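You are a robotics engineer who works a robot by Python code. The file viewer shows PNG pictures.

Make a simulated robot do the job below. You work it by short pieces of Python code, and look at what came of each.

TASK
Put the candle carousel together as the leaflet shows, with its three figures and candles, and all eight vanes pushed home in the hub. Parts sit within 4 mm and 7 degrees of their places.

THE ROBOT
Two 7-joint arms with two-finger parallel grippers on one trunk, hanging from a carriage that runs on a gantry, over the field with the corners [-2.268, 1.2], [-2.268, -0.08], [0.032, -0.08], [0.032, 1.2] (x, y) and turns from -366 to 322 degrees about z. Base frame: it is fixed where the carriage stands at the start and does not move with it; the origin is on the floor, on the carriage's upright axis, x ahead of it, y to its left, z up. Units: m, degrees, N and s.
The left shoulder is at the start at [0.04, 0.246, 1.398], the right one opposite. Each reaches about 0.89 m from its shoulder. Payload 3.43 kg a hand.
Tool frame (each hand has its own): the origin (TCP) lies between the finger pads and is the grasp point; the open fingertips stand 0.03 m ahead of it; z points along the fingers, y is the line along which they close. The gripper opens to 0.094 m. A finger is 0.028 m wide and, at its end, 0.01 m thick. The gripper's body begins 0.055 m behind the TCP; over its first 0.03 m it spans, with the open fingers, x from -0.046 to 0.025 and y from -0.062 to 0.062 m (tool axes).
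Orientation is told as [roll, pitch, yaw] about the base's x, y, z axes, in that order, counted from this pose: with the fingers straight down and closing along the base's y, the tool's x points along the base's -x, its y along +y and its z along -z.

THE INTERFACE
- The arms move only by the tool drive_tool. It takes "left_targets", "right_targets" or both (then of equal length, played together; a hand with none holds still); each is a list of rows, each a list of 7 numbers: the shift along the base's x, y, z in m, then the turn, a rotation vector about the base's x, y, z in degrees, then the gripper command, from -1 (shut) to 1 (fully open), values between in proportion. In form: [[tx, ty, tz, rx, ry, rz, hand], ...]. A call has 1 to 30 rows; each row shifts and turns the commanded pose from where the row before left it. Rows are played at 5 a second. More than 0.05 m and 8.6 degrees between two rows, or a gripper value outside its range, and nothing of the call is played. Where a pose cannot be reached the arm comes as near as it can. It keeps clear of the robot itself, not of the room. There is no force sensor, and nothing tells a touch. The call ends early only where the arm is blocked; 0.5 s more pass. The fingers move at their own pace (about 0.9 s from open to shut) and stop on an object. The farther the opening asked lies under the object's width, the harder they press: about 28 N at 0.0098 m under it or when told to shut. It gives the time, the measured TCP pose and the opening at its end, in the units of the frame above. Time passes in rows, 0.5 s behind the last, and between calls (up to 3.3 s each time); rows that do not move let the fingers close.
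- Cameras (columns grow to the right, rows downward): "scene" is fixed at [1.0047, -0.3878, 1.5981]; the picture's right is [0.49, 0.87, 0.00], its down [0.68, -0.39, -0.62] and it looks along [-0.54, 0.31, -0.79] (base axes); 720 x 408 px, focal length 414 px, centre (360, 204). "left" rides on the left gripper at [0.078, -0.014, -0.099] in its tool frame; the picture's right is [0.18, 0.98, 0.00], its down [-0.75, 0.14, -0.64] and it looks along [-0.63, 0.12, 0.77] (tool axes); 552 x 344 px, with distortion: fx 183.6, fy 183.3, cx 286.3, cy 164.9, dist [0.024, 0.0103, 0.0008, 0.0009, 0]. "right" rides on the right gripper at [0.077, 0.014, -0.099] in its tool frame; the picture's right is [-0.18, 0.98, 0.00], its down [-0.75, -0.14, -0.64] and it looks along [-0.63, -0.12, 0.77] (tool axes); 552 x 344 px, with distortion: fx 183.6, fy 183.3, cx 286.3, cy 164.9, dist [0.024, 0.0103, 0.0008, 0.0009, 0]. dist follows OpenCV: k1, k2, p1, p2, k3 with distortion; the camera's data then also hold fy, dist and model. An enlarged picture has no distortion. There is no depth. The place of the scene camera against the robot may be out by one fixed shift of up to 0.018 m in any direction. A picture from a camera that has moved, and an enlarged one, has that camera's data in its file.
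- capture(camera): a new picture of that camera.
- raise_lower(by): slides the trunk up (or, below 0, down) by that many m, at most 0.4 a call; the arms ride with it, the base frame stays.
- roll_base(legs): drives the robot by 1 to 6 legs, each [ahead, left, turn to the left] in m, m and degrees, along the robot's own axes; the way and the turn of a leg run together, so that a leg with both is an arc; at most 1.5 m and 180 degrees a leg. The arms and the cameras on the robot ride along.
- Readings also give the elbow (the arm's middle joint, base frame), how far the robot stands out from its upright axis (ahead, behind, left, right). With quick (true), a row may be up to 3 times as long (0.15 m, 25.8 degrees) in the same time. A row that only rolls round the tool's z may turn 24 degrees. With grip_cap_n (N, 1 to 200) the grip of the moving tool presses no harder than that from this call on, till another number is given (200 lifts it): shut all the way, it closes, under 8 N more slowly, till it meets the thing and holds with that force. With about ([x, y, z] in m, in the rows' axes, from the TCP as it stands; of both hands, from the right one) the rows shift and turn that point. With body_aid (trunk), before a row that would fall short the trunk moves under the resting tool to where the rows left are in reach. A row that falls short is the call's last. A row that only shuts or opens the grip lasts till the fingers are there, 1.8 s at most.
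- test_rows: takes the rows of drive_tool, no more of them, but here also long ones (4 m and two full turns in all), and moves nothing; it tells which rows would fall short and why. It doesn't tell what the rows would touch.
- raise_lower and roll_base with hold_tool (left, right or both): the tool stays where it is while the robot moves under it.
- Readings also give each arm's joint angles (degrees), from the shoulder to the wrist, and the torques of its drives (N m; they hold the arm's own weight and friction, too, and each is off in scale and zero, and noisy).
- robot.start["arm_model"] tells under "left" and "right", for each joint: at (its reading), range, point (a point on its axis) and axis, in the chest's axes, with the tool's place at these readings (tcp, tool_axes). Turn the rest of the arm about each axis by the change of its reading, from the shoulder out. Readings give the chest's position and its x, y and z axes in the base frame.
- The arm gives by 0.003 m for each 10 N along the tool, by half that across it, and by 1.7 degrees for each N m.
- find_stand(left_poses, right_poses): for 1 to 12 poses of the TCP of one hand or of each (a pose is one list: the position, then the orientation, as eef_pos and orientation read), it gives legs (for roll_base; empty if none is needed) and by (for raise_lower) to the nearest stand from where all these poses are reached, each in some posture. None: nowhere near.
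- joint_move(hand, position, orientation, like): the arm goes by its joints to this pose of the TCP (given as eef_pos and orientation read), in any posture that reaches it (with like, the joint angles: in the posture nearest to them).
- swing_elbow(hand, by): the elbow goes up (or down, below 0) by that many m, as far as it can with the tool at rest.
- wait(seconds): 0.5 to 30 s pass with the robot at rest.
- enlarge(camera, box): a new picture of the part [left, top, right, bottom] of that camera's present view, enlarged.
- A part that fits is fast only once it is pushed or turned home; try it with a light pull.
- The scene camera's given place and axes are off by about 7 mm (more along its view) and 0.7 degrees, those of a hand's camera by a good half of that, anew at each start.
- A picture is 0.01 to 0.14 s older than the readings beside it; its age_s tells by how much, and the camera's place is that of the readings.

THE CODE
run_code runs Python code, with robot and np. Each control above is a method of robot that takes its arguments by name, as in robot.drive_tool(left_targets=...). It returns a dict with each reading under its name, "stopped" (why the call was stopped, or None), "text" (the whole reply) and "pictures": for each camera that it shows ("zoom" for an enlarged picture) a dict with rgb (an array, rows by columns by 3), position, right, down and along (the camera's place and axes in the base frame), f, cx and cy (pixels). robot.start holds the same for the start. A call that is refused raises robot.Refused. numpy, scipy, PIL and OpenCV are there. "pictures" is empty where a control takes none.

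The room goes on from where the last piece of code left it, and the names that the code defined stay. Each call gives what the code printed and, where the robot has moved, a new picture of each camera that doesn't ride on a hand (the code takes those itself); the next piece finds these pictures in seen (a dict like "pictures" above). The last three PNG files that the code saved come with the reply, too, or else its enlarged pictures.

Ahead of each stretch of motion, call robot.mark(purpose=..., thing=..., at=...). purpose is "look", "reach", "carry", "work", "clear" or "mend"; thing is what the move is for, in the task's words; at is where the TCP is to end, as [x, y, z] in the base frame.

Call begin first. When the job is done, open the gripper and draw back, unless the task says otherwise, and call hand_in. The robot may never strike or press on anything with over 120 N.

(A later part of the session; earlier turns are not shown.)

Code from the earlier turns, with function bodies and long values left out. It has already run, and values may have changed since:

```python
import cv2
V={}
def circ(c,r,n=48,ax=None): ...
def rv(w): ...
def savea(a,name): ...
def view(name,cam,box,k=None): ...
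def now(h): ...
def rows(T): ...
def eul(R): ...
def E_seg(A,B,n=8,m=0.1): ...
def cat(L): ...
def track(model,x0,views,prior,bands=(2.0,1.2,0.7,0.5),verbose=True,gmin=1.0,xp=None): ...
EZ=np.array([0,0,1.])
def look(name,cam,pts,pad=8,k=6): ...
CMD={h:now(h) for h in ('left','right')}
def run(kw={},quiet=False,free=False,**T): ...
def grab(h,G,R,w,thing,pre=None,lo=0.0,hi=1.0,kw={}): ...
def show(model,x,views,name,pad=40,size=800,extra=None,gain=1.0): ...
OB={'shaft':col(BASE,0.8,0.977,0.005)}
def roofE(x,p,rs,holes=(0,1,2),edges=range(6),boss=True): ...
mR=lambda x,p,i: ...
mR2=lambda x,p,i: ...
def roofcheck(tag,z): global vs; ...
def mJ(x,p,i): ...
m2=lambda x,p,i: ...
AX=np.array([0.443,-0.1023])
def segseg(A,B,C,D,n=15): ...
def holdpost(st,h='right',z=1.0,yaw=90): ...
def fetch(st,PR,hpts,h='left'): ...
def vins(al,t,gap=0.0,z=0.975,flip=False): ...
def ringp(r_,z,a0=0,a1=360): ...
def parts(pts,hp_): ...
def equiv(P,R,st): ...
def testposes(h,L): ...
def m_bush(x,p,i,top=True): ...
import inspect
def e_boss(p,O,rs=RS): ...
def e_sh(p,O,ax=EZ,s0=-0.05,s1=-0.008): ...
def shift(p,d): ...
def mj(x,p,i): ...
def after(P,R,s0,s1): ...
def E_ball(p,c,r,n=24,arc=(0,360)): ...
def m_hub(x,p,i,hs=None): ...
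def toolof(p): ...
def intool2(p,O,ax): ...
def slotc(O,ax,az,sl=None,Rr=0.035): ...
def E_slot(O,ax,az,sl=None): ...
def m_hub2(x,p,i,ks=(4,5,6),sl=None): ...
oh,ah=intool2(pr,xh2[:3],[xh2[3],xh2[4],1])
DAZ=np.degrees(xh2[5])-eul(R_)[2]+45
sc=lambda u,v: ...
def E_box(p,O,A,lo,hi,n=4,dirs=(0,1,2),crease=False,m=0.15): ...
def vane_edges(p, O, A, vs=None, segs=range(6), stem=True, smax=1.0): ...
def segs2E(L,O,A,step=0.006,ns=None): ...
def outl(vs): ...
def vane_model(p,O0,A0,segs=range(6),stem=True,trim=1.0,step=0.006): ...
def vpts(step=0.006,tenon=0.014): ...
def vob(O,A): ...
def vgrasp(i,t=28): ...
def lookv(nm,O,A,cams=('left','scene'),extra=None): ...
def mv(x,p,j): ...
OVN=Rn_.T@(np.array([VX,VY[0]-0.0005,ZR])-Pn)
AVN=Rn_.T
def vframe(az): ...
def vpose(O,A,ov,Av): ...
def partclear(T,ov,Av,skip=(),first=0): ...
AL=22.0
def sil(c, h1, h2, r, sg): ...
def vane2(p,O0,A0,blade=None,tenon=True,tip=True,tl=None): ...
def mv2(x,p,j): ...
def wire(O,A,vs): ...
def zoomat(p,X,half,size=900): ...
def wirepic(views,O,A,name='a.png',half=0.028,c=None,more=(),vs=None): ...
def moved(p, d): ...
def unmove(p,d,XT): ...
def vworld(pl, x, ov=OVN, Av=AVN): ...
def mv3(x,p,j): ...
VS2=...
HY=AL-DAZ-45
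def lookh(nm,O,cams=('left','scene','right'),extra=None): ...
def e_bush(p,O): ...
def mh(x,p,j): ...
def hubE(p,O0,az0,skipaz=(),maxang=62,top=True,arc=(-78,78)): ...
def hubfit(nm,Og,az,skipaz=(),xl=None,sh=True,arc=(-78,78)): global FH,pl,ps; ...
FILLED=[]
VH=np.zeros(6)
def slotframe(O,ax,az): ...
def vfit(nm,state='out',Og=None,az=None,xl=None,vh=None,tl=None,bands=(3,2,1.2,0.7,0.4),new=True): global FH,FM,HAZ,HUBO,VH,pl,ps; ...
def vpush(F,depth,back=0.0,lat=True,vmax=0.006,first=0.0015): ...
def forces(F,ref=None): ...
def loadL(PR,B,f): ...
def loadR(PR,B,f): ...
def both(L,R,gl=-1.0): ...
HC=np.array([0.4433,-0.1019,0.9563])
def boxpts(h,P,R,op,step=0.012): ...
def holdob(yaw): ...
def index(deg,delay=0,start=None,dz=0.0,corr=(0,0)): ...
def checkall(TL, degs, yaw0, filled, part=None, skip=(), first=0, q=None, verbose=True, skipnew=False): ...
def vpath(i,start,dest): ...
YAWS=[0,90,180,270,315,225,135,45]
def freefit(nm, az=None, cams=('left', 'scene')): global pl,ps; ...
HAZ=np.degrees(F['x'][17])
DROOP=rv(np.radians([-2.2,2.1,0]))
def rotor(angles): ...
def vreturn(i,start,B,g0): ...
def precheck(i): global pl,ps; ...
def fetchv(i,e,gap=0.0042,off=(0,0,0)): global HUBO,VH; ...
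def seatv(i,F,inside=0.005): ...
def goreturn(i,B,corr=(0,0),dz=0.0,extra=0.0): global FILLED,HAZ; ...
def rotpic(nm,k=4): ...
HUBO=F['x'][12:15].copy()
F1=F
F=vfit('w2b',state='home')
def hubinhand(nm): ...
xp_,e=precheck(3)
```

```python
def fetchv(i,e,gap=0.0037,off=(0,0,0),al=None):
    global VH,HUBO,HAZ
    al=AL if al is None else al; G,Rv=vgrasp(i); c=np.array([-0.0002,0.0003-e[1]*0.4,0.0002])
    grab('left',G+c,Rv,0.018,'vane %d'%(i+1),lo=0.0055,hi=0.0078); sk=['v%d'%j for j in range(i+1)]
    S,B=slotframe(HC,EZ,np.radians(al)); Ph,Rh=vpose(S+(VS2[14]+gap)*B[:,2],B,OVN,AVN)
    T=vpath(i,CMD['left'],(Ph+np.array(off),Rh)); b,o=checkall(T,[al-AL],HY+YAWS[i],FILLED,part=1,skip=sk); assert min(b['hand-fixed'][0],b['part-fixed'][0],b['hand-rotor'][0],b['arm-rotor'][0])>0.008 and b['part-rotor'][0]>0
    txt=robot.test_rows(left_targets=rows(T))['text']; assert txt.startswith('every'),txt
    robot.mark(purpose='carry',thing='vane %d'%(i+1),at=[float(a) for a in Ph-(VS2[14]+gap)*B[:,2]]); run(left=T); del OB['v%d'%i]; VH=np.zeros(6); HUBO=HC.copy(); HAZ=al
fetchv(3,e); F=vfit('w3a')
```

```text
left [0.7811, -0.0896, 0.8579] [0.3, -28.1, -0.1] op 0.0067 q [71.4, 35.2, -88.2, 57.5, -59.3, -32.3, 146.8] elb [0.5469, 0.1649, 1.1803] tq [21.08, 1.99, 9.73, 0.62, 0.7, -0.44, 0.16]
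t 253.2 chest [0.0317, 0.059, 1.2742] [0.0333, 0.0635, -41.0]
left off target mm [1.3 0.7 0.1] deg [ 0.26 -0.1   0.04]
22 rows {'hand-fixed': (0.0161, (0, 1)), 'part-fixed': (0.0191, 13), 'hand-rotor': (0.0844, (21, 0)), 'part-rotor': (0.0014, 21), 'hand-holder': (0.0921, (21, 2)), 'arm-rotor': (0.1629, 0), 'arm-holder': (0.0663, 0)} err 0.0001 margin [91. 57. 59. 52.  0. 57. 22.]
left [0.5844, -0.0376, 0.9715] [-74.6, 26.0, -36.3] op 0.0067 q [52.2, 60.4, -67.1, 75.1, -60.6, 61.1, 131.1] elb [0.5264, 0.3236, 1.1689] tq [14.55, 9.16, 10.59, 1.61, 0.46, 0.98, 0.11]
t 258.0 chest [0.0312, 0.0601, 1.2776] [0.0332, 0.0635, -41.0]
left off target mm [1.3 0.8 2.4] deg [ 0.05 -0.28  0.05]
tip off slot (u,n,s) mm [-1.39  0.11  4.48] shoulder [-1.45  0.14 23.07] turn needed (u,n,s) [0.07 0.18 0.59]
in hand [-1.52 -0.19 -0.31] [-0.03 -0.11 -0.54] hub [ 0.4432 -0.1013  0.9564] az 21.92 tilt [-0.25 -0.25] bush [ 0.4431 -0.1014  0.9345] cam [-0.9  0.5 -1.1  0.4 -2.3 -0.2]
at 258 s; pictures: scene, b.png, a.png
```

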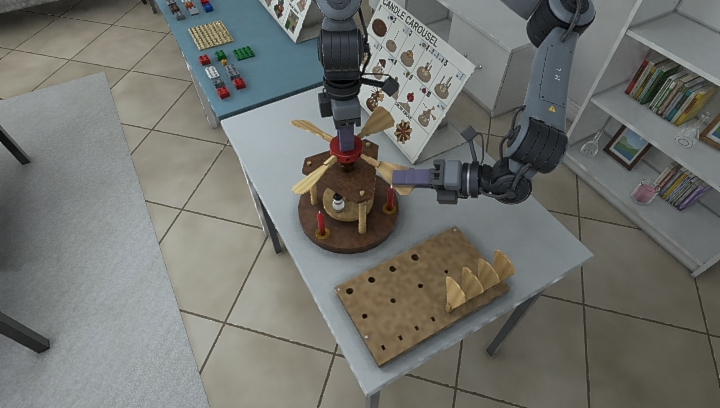

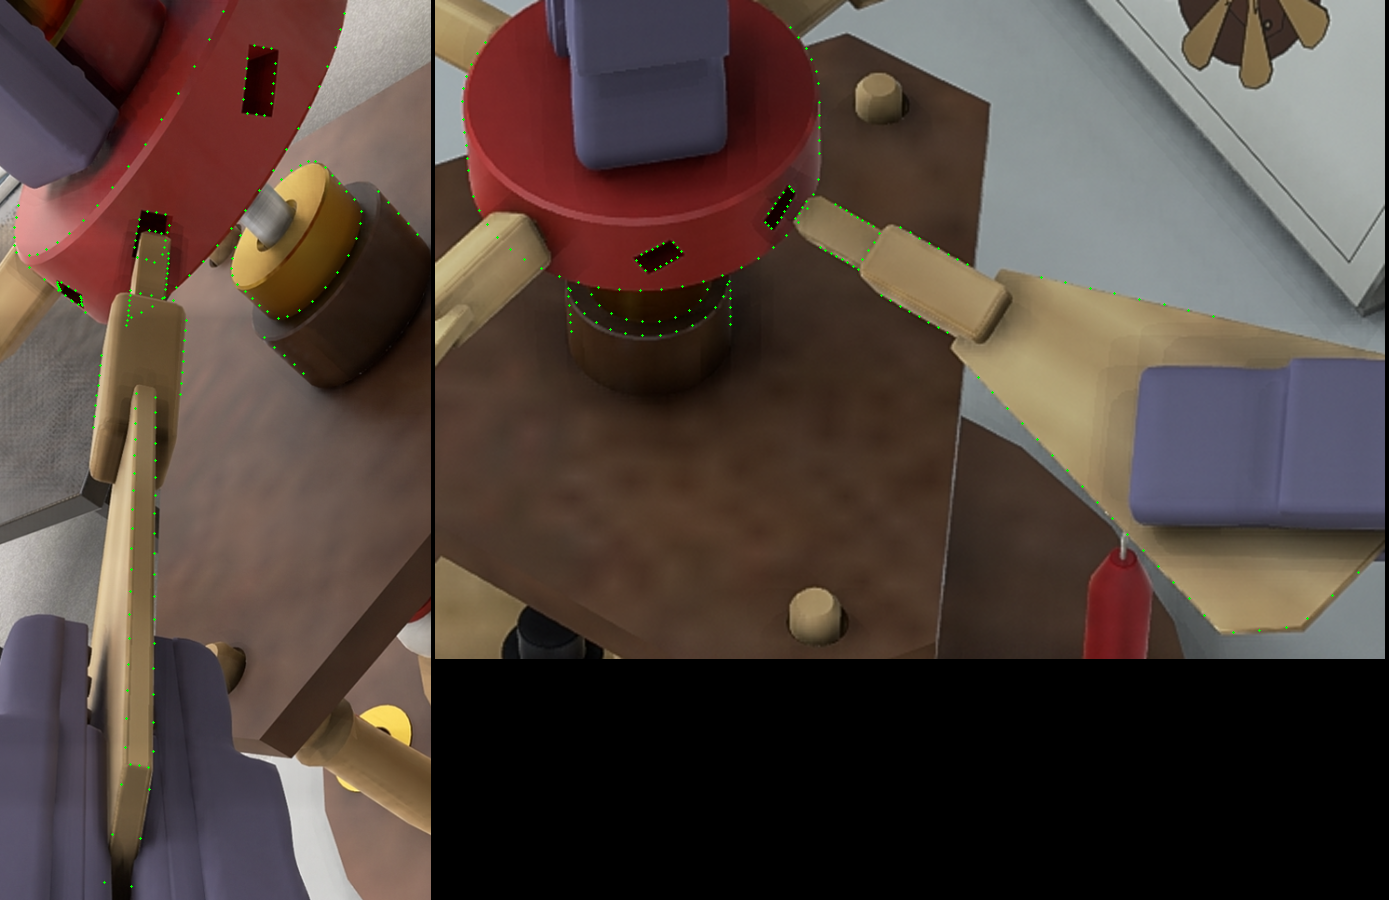

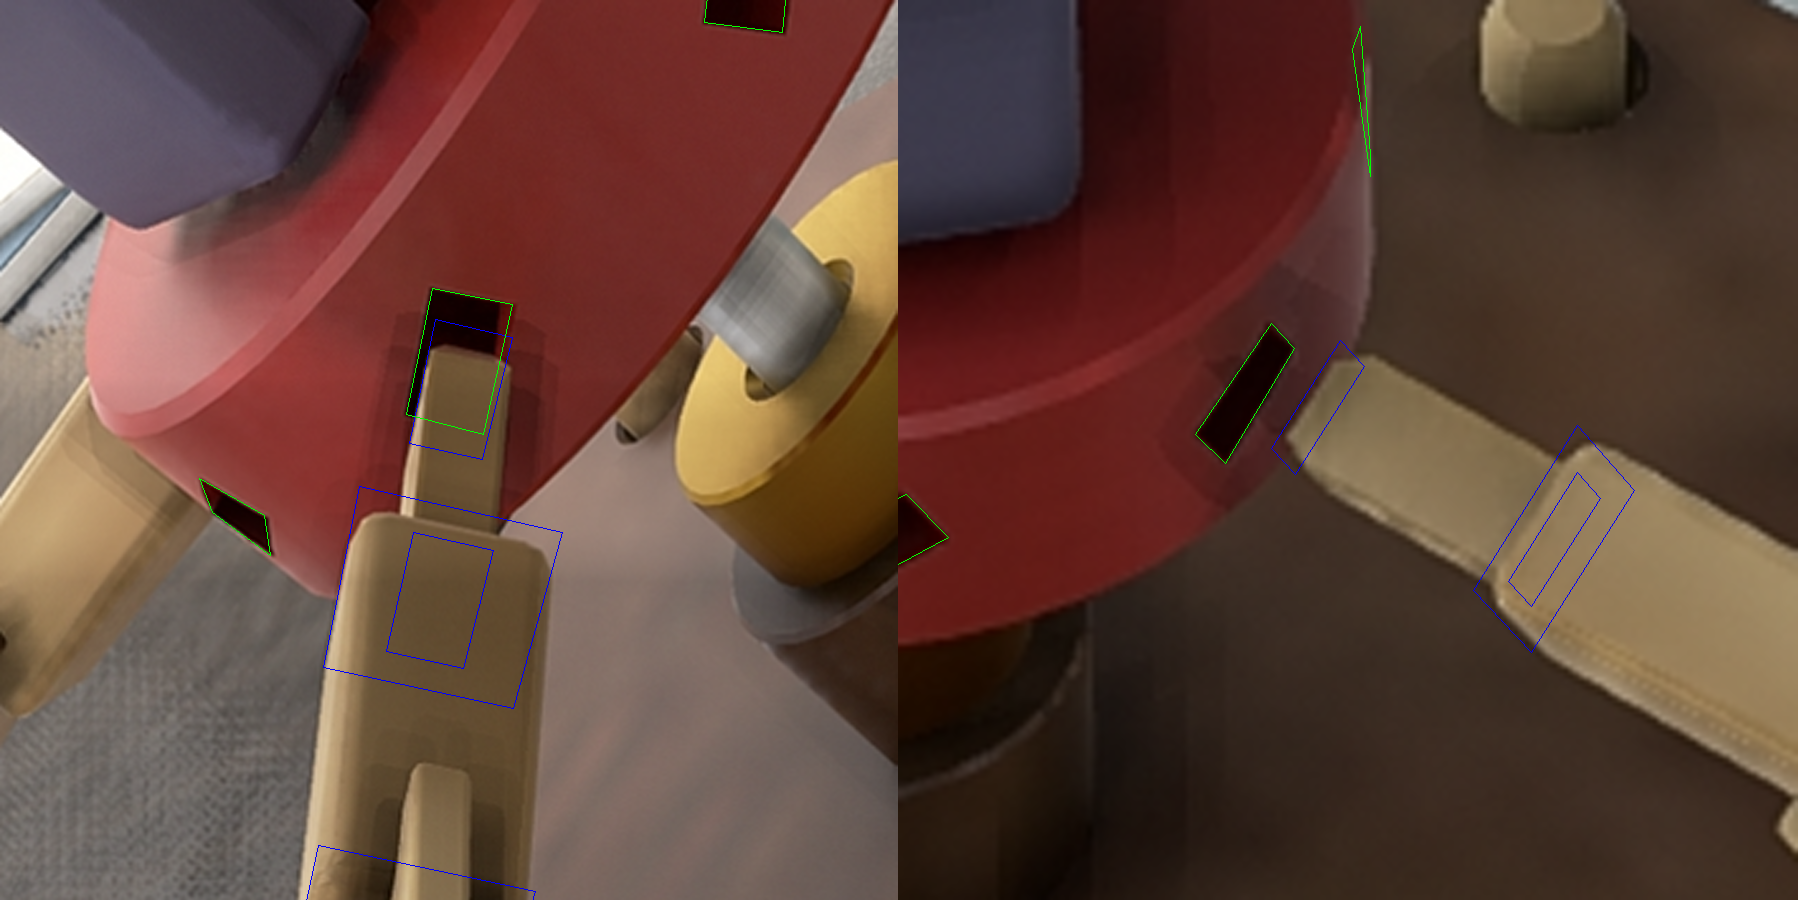

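```python
NRc=seatv(3,F); HUBO=F['x'][12:15].copy(); F1=F; F=vfit('w3b',state='home')
ps=look('rot3b','scene',np.vstack([circ(HC,0.16),circ([*AX,0.90],0.11)]),pad=4,k=6); savea(ps['rgb'],'c.png')
```

```text
left [0.5744, -0.0437, 0.9692] [-74.6, 26.1, -36.3] op 0.0067 q [50.1, 60.5, -64.7, 77.3, -59.3, 59.4, 133.0] elb [0.5231, 0.3291, 1.1653] tq [14.35, 8.91, 10.6, 2.34, 0.57, 0.79, 0.2]
t 259.1 chest [0.0312, 0.06, 1.2776] [0.0333, 0.0635, -41.0]
left off target mm [-0.4 -0.6  0.8] deg [ 0.11 -0.2   0.05]
entry force on right [ 0.6 -0.3 -0.2]
left [0.5635, -0.0488, 0.9695] [-74.4, 26.0, -36.3] op 0.0067 q [47.3, 60.9, -61.8, 80.6, -57.4, 57.1, 135.5] elb [0.523, 0.3355, 1.16] tq [14.77, 7.62, 10.69, 2.88, 0.62, 1.25, 0.2]
right [0.4442, -0.1018, 1.0069] [-0.1, -0.1, -108.1] op 0.0211 q [114.7, -19.3, -120.0, 80.7, -55.1, 29.0, -100.2] elb [0.2088, -0.2373, 1.3961] tq [17.31, 1.32, 8.72, -2.94, 0.63, -0.21, -0.44]
t 261.0 chest [0.0313, 0.06, 1.2776] [0.0332, 0.0635, -41.0]
left off target mm [ 1.9 -0.2  1.3] deg [ 0.2  -0.39 -0.04]
right off target mm [0.5 0.8 0.3] deg [-0.13  0.19 -0.03]
force on left (u,n,s) [-0.8  1.4  3. ] on right [ 0.6 -0.8 -2. ]
tip off slot (u,n,s) mm [  0.43  -0.08 -18.62] shoulder [ 0.37 -0.27 -0.02] turn needed (u,n,s) [-0.57  0.18  0.26]
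in hand [-1.39  0.24 -0.36] [ 0.17 -0.18 -0.36] hub [ 0.4435 -0.1016  0.9566] az 21.94 tilt [ 0.01 -0.42] bush [ 0.4431 -0.1016  0.9345] cam [-1.5 -0.9 -0.2  4.3  1.2 -2.5]
at 261 s; pictures: scene, b.png, a.png, c.png
```

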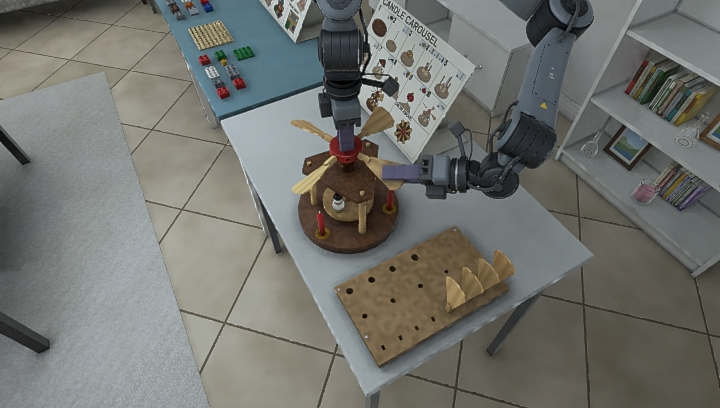

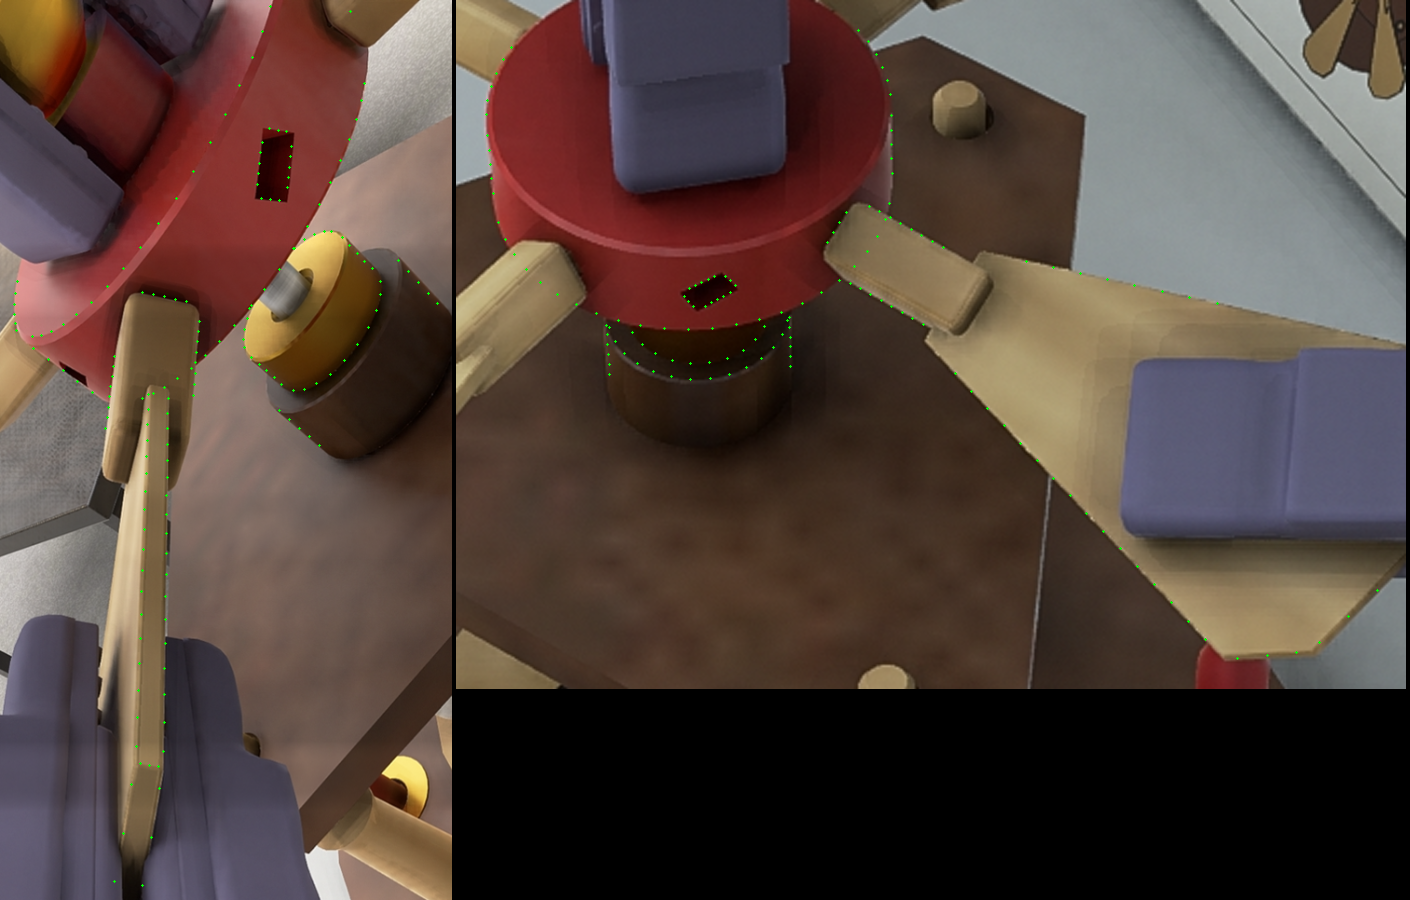

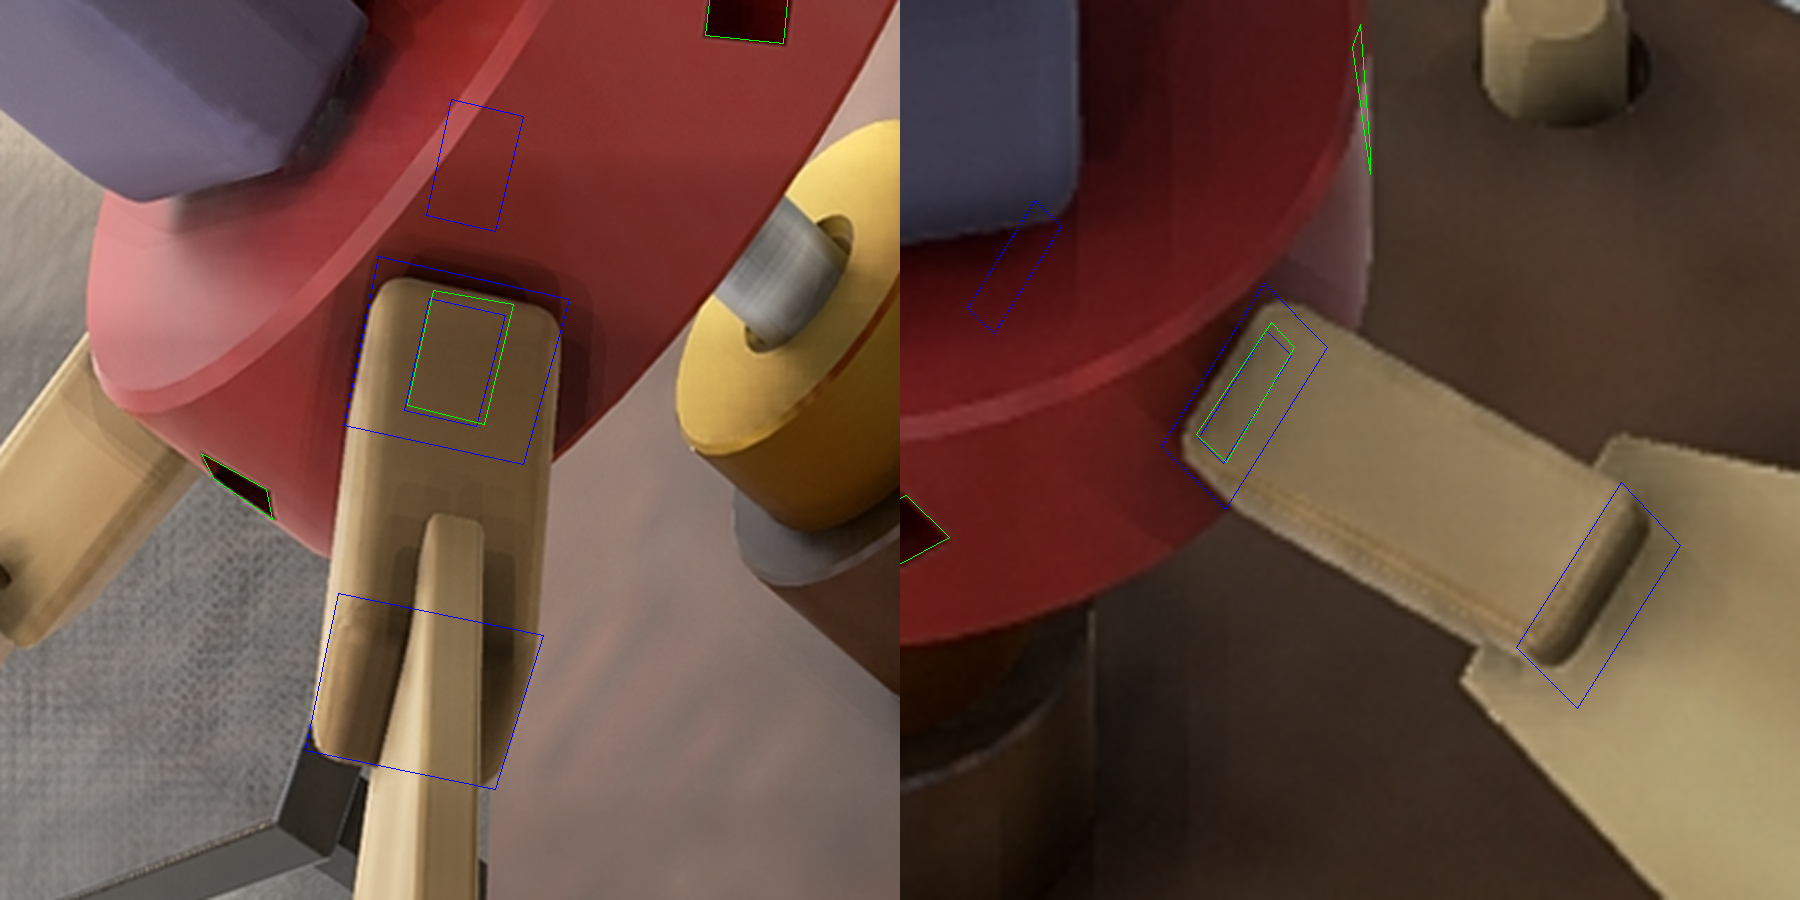

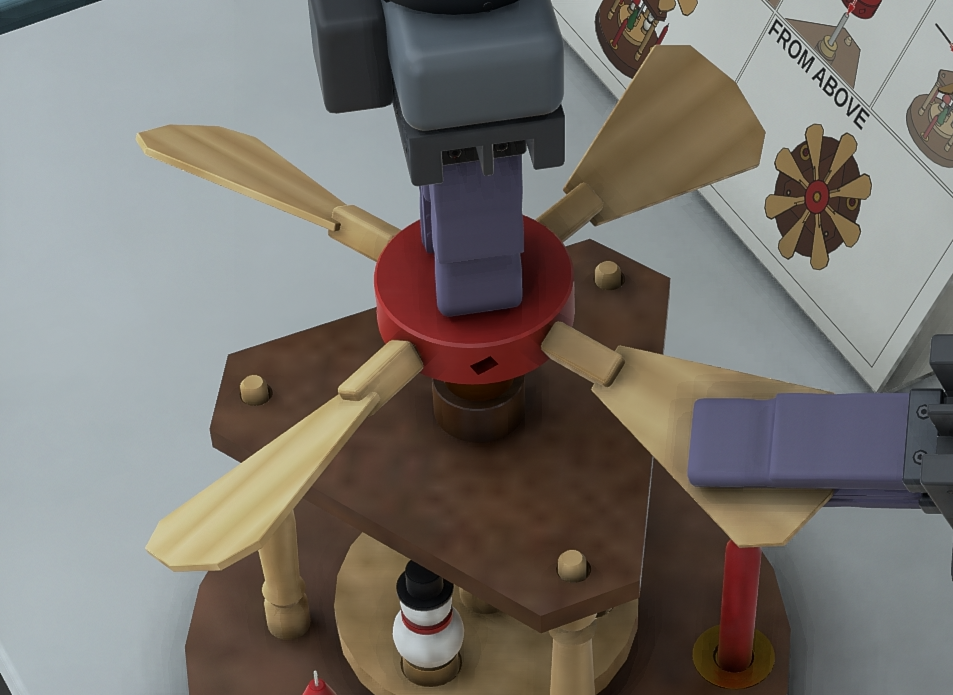

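```python
ALLB=[(k,0.08,0.92) for k in range(6)]
def blade_model(p,O0,A0):
    c=A0.T@(p['position']-O0); sg=1 if c[1]>0 else -1; Q=outl(VS2); L=[]
    for k in range(6):
        a,b=Q[k],Q[k+1]; m=np.array([-(b-a)[1],(b-a)[0]]); n_=-sg if m@(c[[0,2]]-a)>0 else sg
        L.append(E_seg([a[0],n_*VS2[7],a[1]],[b[0],n_*VS2[7],b[1]],10 if k in (0,5) else 5,0.1))
    for s_ in (1,-1):
        q=sil(c[:2],VS2[8],VS2[9],VS2[11],s_); L.append(E_seg([*q,0.008],[*q,0.019],4,0))
    X,T=cat(L); return lambda O,A:(O+X@A.T,T@A.T)
def allvanes(ps,angles,hub=None,png='a.png'):
    hub=np.array([*HC,0,0,np.radians(AL)]) if hub is None else hub; out=[]; Ms=[]
    for a in angles:
        S,B=slotframe(hub[:3],np.array([hub[3],hub[4],1]),hub[5]+np.radians(a)); f=blade_model(ps,S,B@DROOP)
        m=lambda x,p,j,f=f,S=S,B=B: f(S+B@[0.0004+x[4],0.00025+x[5],x[0]],B@rv([x[1],x[2],x[3]]))
        x=track(m,[0.0004,*np.radians([-2.2,2.1,0]),0,0],[ps],[.003,.008,.008,.02,.0003,.0003],bands=(4,3,2,1.2,0.7,0.4),verbose=False)
        print('vane at %.0f: out by %.2f mm, turned'%((np.degrees(hub[5])+a)%360,x[0]*1e3),np.degrees(x[1:4]).round(1)); Ms.append(m(x,ps,0)); out.append(x)
    show(lambda x,p,j:cat(Ms),None,[ps],png,size=1100,pad=15); return out
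_=allvanes(ps,FILLED,hub=F['x'][12:18])
```

```text
vane at 292: out by 1.07 mm, turned [-2.   2.1 -0. ]
vane at 202: out by 0.67 mm, turned [-2.3  2.1  0.1]
vane at 112: out by 1.48 mm, turned [-2.7  2.1  0.6]
at 261 s; pictures: a.png
```

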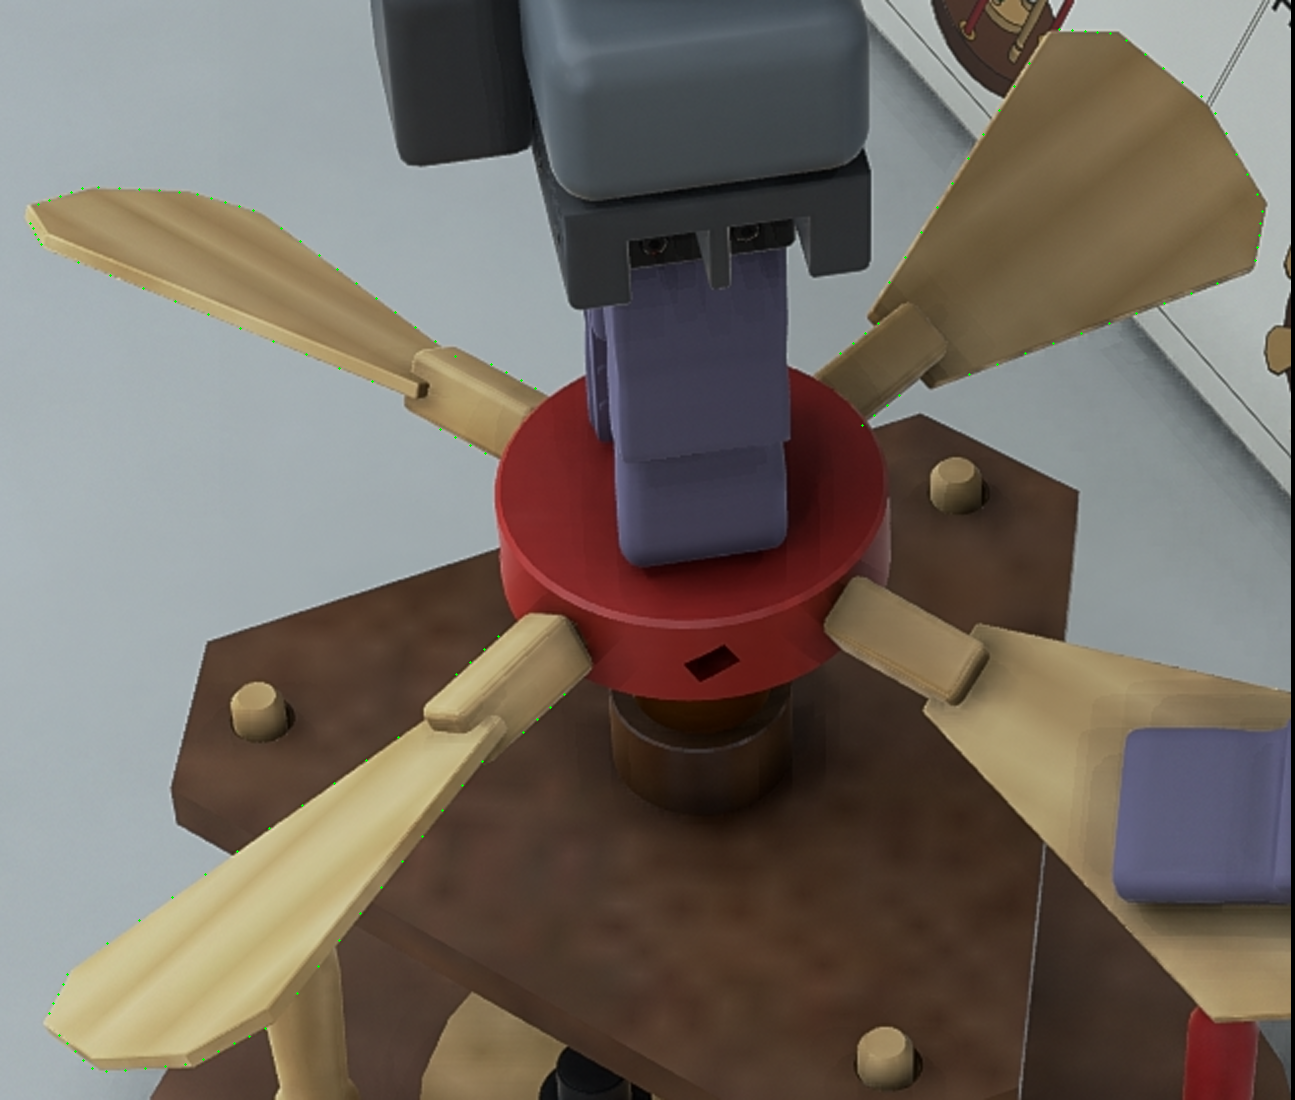

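```python
def rfull(nm): return view(nm,'right',[90,20,480,260],4)
pr=rfull('rf3'); print(pr['rgb'].shape); savea(pr['rgb'],'a.png')
def same(p,q):
    # q resampled into p's pixel grid (same camera, same mount)
    s=p['f']/q['f']; M=np.array([[s,0,p['cx']-s*q['cx']],[0,s,p['cy']-s*q['cy']]]); return cv2.warpAffine(q['rgb'],M,p['rgb'].shape[1::-1],flags=cv2.INTER_CUBIC)
o=V['hub6']; n=same(o,pr); g=lambda a:cv2.cvtColor(a,cv2.COLOR_RGB2GRAY)
savea(cv2.resize(np.hstack([o['rgb'],n]),None,fx=1.5,fy=1.5,interpolation=cv2.INTER_CUBIC),'b.png')
```

```text
(952, 1526, 3)
at 261 s; pictures: a.png
```

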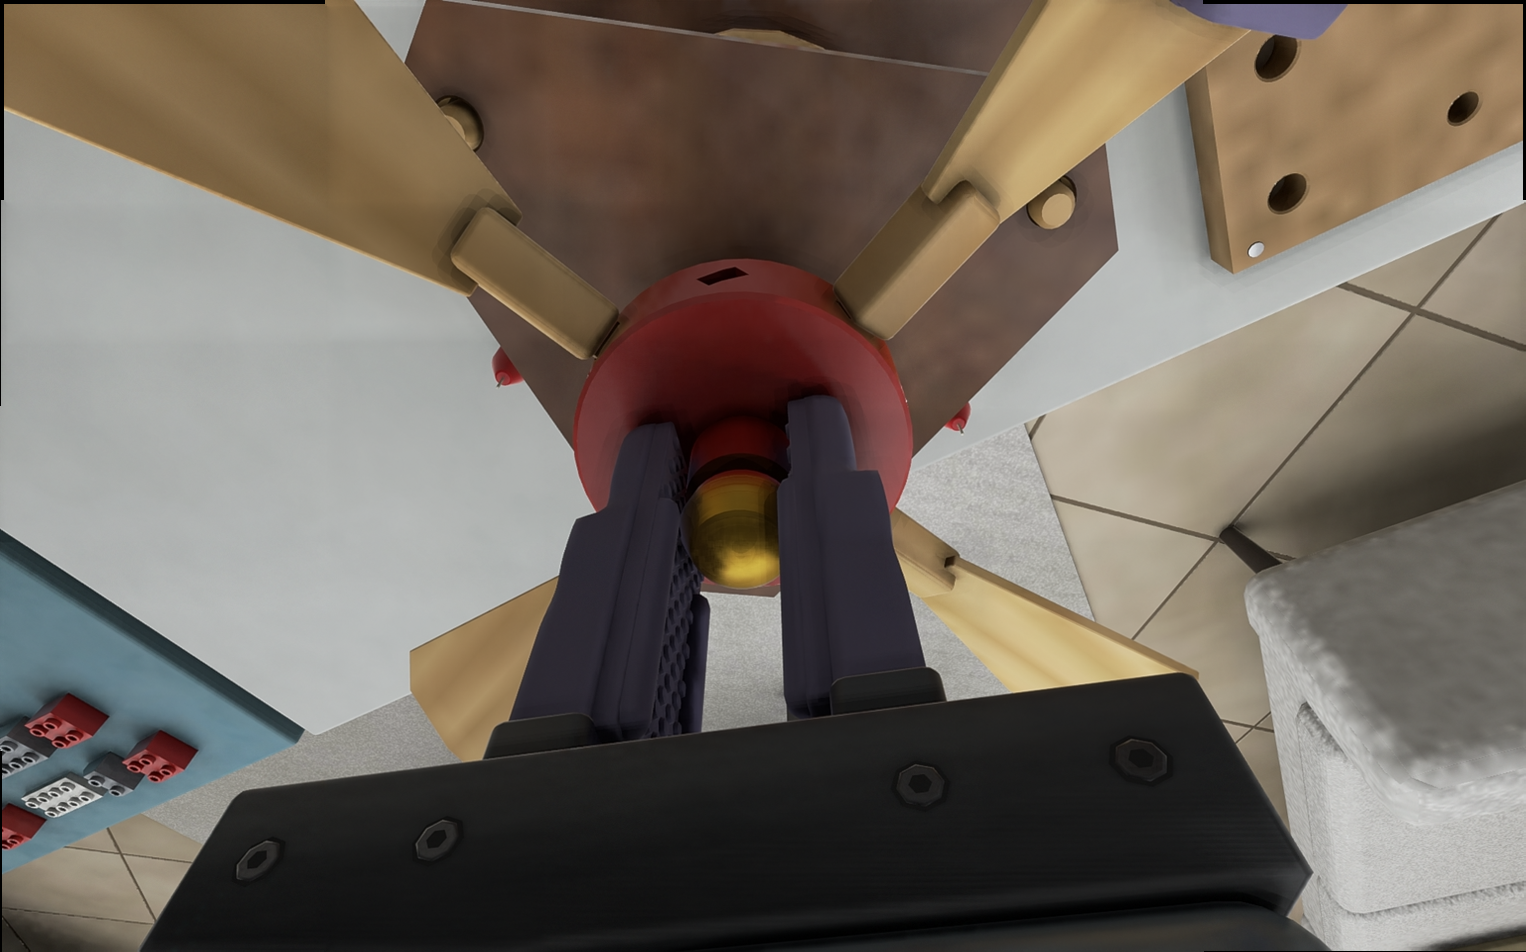

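View b.png

```text
The path b.png is not an absolute path, it should start with `/`. Maybe you meant /b.png?
```

```python
print(o['rgb'].shape)
h,w=n.shape[:2]
def pair(box,s=4):
    l,t,r_,b=box; return np.hstack([cv2.resize(a[t:b,l:r_],None,fx=s,fy=s,interpolation=cv2.INTER_CUBIC) for a in (o['rgb'],n)])
savea(pair((0,40,200,260)),'a.png'); savea(pair((w-200,h-260,w,h-40)),'c.png')
```

```text
(883, 795, 3)
at 261 s; pictures: a.png, c.png
```

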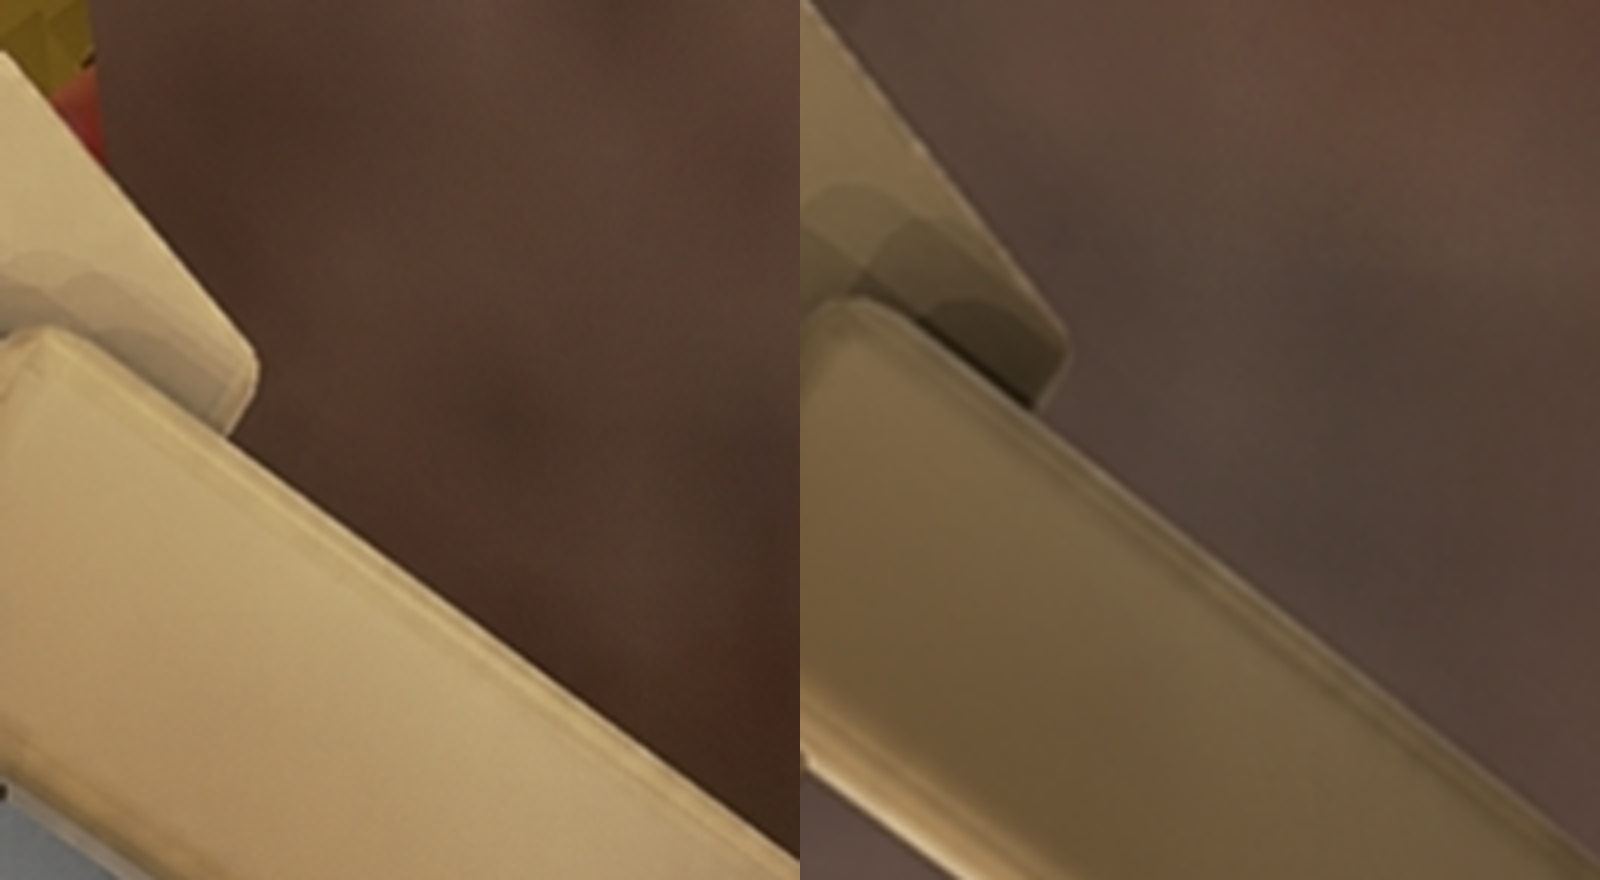

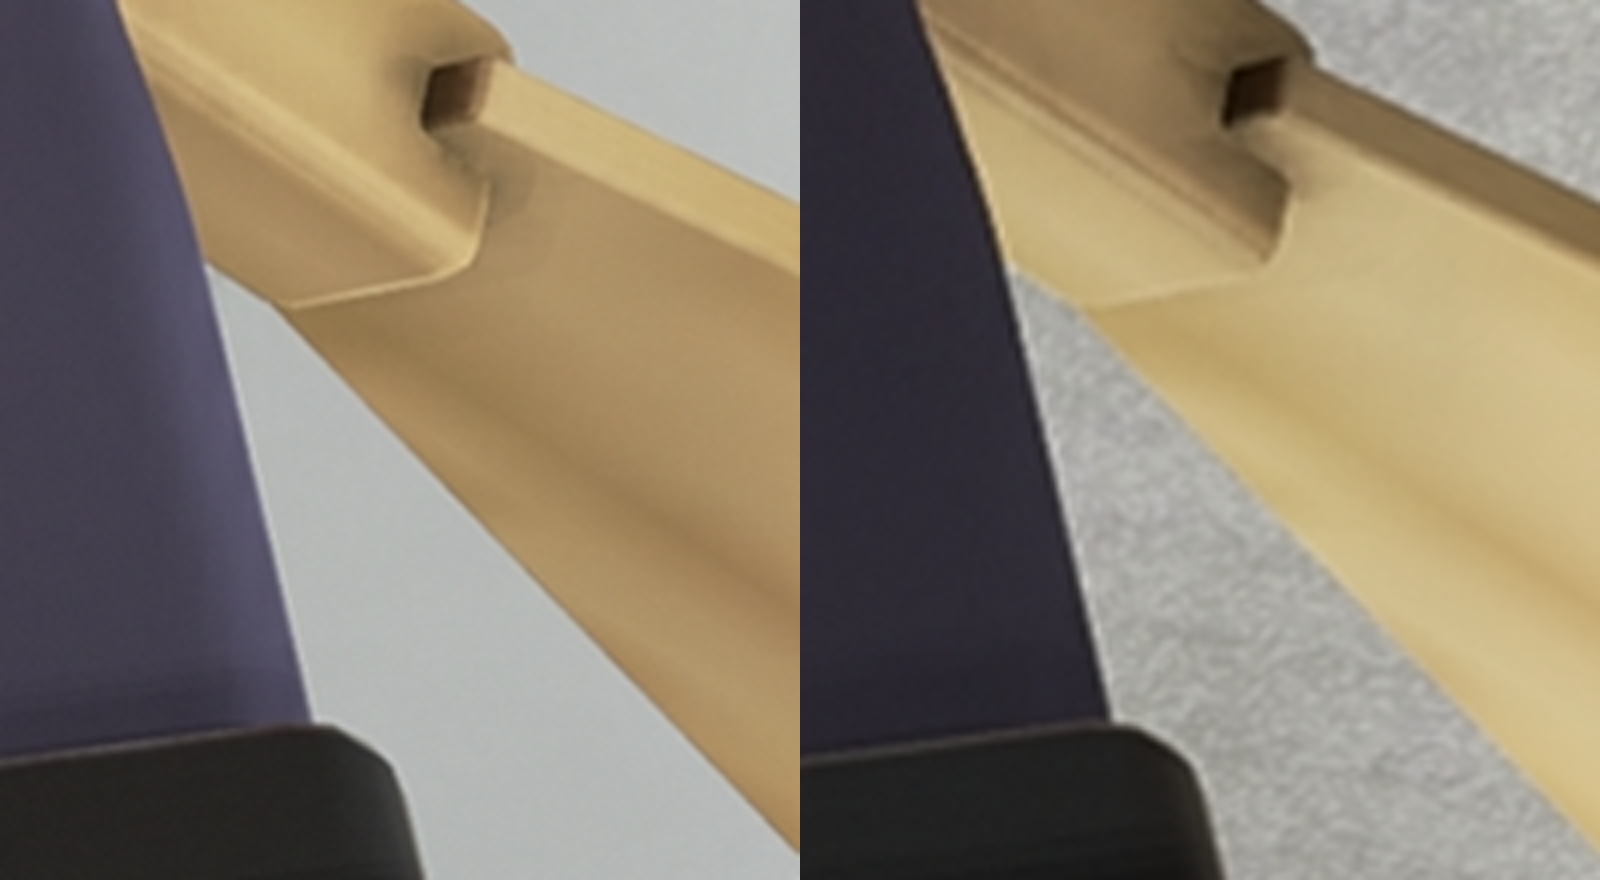

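```python
goreturn(4,F1['B']); xp_,e=precheck(4); _=rotpic('rot4')
```

```text
19 rows {'hand-fixed': (0.015, (18, 2)), 'hand-rotor': (0.011, (1, 1)), 'hand-holder': (0.0797, (1, 2)), 'arm-rotor': (0.1188, 18), 'arm-holder': (0.1302, 16)} err 0.0001 margin [93. 68. 59. 59. 14. 46. 18.]
left off target mm [ 1.3 -1.6  2.1] deg [-0.17 -0.12 -0.02]
left [0.7766, -0.0529, 0.9238] [0.4, -28.3, -0.4] op 0.0205 q [78.9, 44.9, -89.9, 72.6, -68.7, -31.2, 154.3] elb [0.5602, 0.2126, 1.2192] tq [19.62, 2.77, 10.48, 1.03, 0.54, -0.52, 0.16]
right [0.4433, -0.1036, 1.0073] [0.1, 0.0, -63.0] op 0.0211 q [117.5, -19.6, -121.7, 82.0, -51.7, 30.9, -143.2] elb [0.2058, -0.2285, 1.3969] tq [17.25, 2.26, 7.85, -2.82, 0.12, -0.03, -0.36]
t 266.2 chest [0.0322, 0.0599, 1.2695] [0.0332, 0.0635, -41.0]
left off target mm [ 0.6 -2.1  0.2] deg [ 0.35 -0.3  -0.21]
right off target mm [-0.8 -0.9  0.7] deg [ 0.01 -0.12  0.07]
fit [ 0.7876 -0.0508  0.0164 -0.006   0.0023  0.0005 -0.0001] sd*1e3 [0.08 0.06 0.48 1.19 0.43 0.08 0.63] inliers ['24/44', '42/54']
hand error mm [ 4.  -0.8 -0.1]
at 266 s; pictures: scene, a.png, b.png
```

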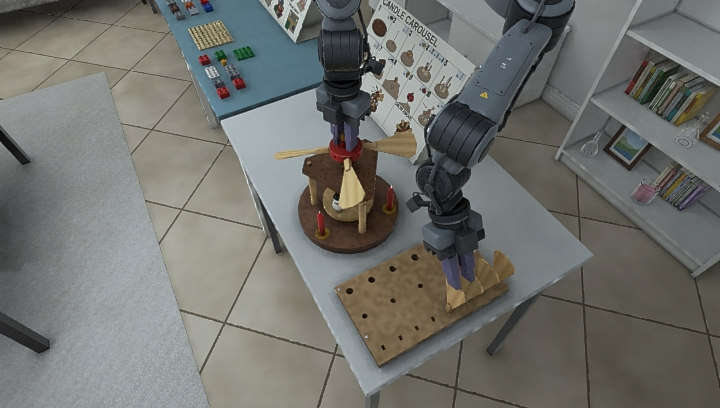

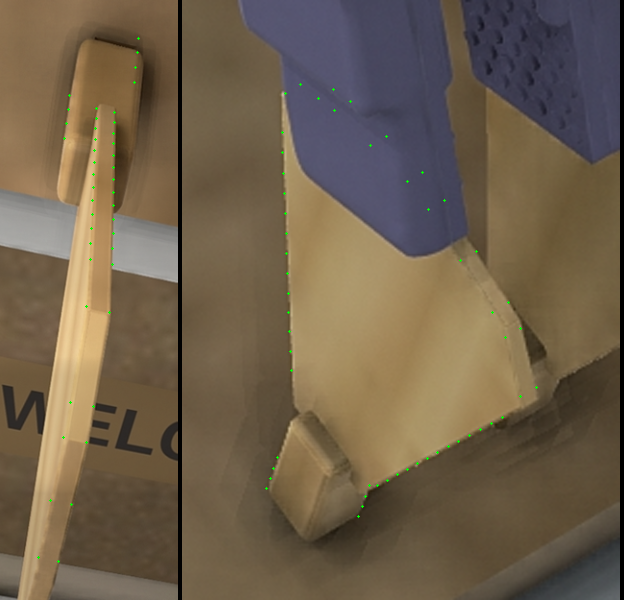

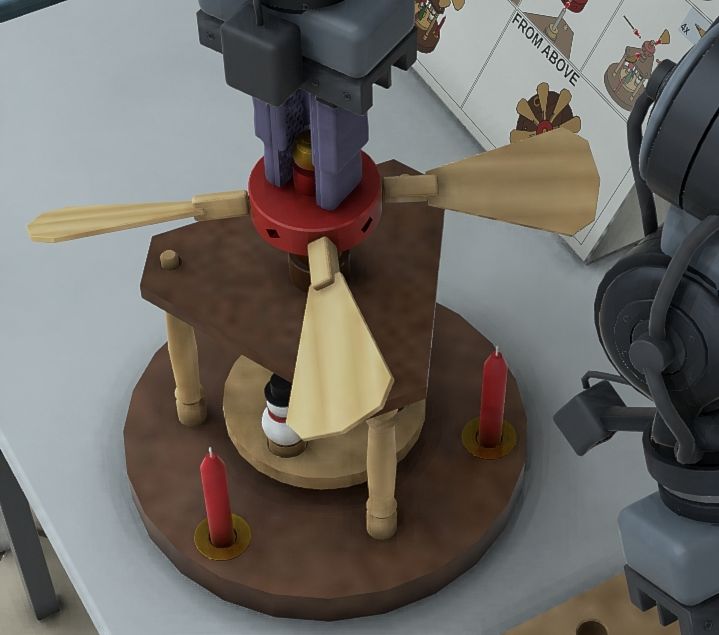

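```python
exec(inspect.getsource(fetchv).replace("c=np.array([-0.0002,","c=np.array([-0.0004-0.5*(e[0]-0.0025),"))
fetchv(4,e); F=vfit('w4a')
```

```text
left [0.7783, -0.0521, 0.859] [0.5, -28.2, -0.5] op 0.0068 q [72.6, 42.3, -91.2, 66.5, -59.4, -31.7, 149.5] elb [0.5516, 0.2022, 1.1881] tq [19.7, 2.14, 9.89, -0.13, 0.52, -0.47, 0.18]
t 268.4 chest [0.0322, 0.0599, 1.2695] [0.0333, 0.0635, -41.0]
left off target mm [-0.6 -1.9  1.2] deg [ 0.44 -0.2  -0.26]
22 rows {'hand-fixed': (0.016, (1, 1)), 'part-fixed': (0.0227, 13), 'hand-rotor': (0.0549, (21, 1)), 'part-rotor': (0.0014, 21), 'hand-holder': (0.0949, (21, 2)), 'arm-rotor': (0.0893, 0), 'arm-holder': (0.1329, 1)} err 0.0001 margin [90. 65. 56. 62.  1. 54. 19.]
left [0.5838, -0.0394, 0.9691] [-74.7, 25.9, -36.4] op 0.0068 q [53.9, 61.4, -69.4, 76.7, -57.4, 61.8, 134.0] elb [0.5284, 0.3287, 1.1641] tq [14.38, 9.0, 11.04, 2.02, 0.61, 0.79, 0.12]
t 273.1 chest [0.0321, 0.0598, 1.2693] [0.0333, 0.0635, -41.0]
left off target mm [ 0.7 -1.   0. ] deg [-0.08 -0.31 -0.01]
tip off slot (u,n,s) mm [ 1.48 -0.01  4.32] shoulder [ 1.78 -0.31 22.92] turn needed (u,n,s) [-0.94 -0.91 -0.35]
in hand [ 1.   -0.08 -1.01] [ 0.01  0.33 -0.81] hub [ 0.4433 -0.1022  0.956 ] az 22.77 tilt [-0.44  0.76] bush [ 0.4434 -0.1018  0.9345] cam [ 0.1  0.8  0.4  7.9 -3.4 -2.1]
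at 273 s; pictures: scene, b.png, a.png
```

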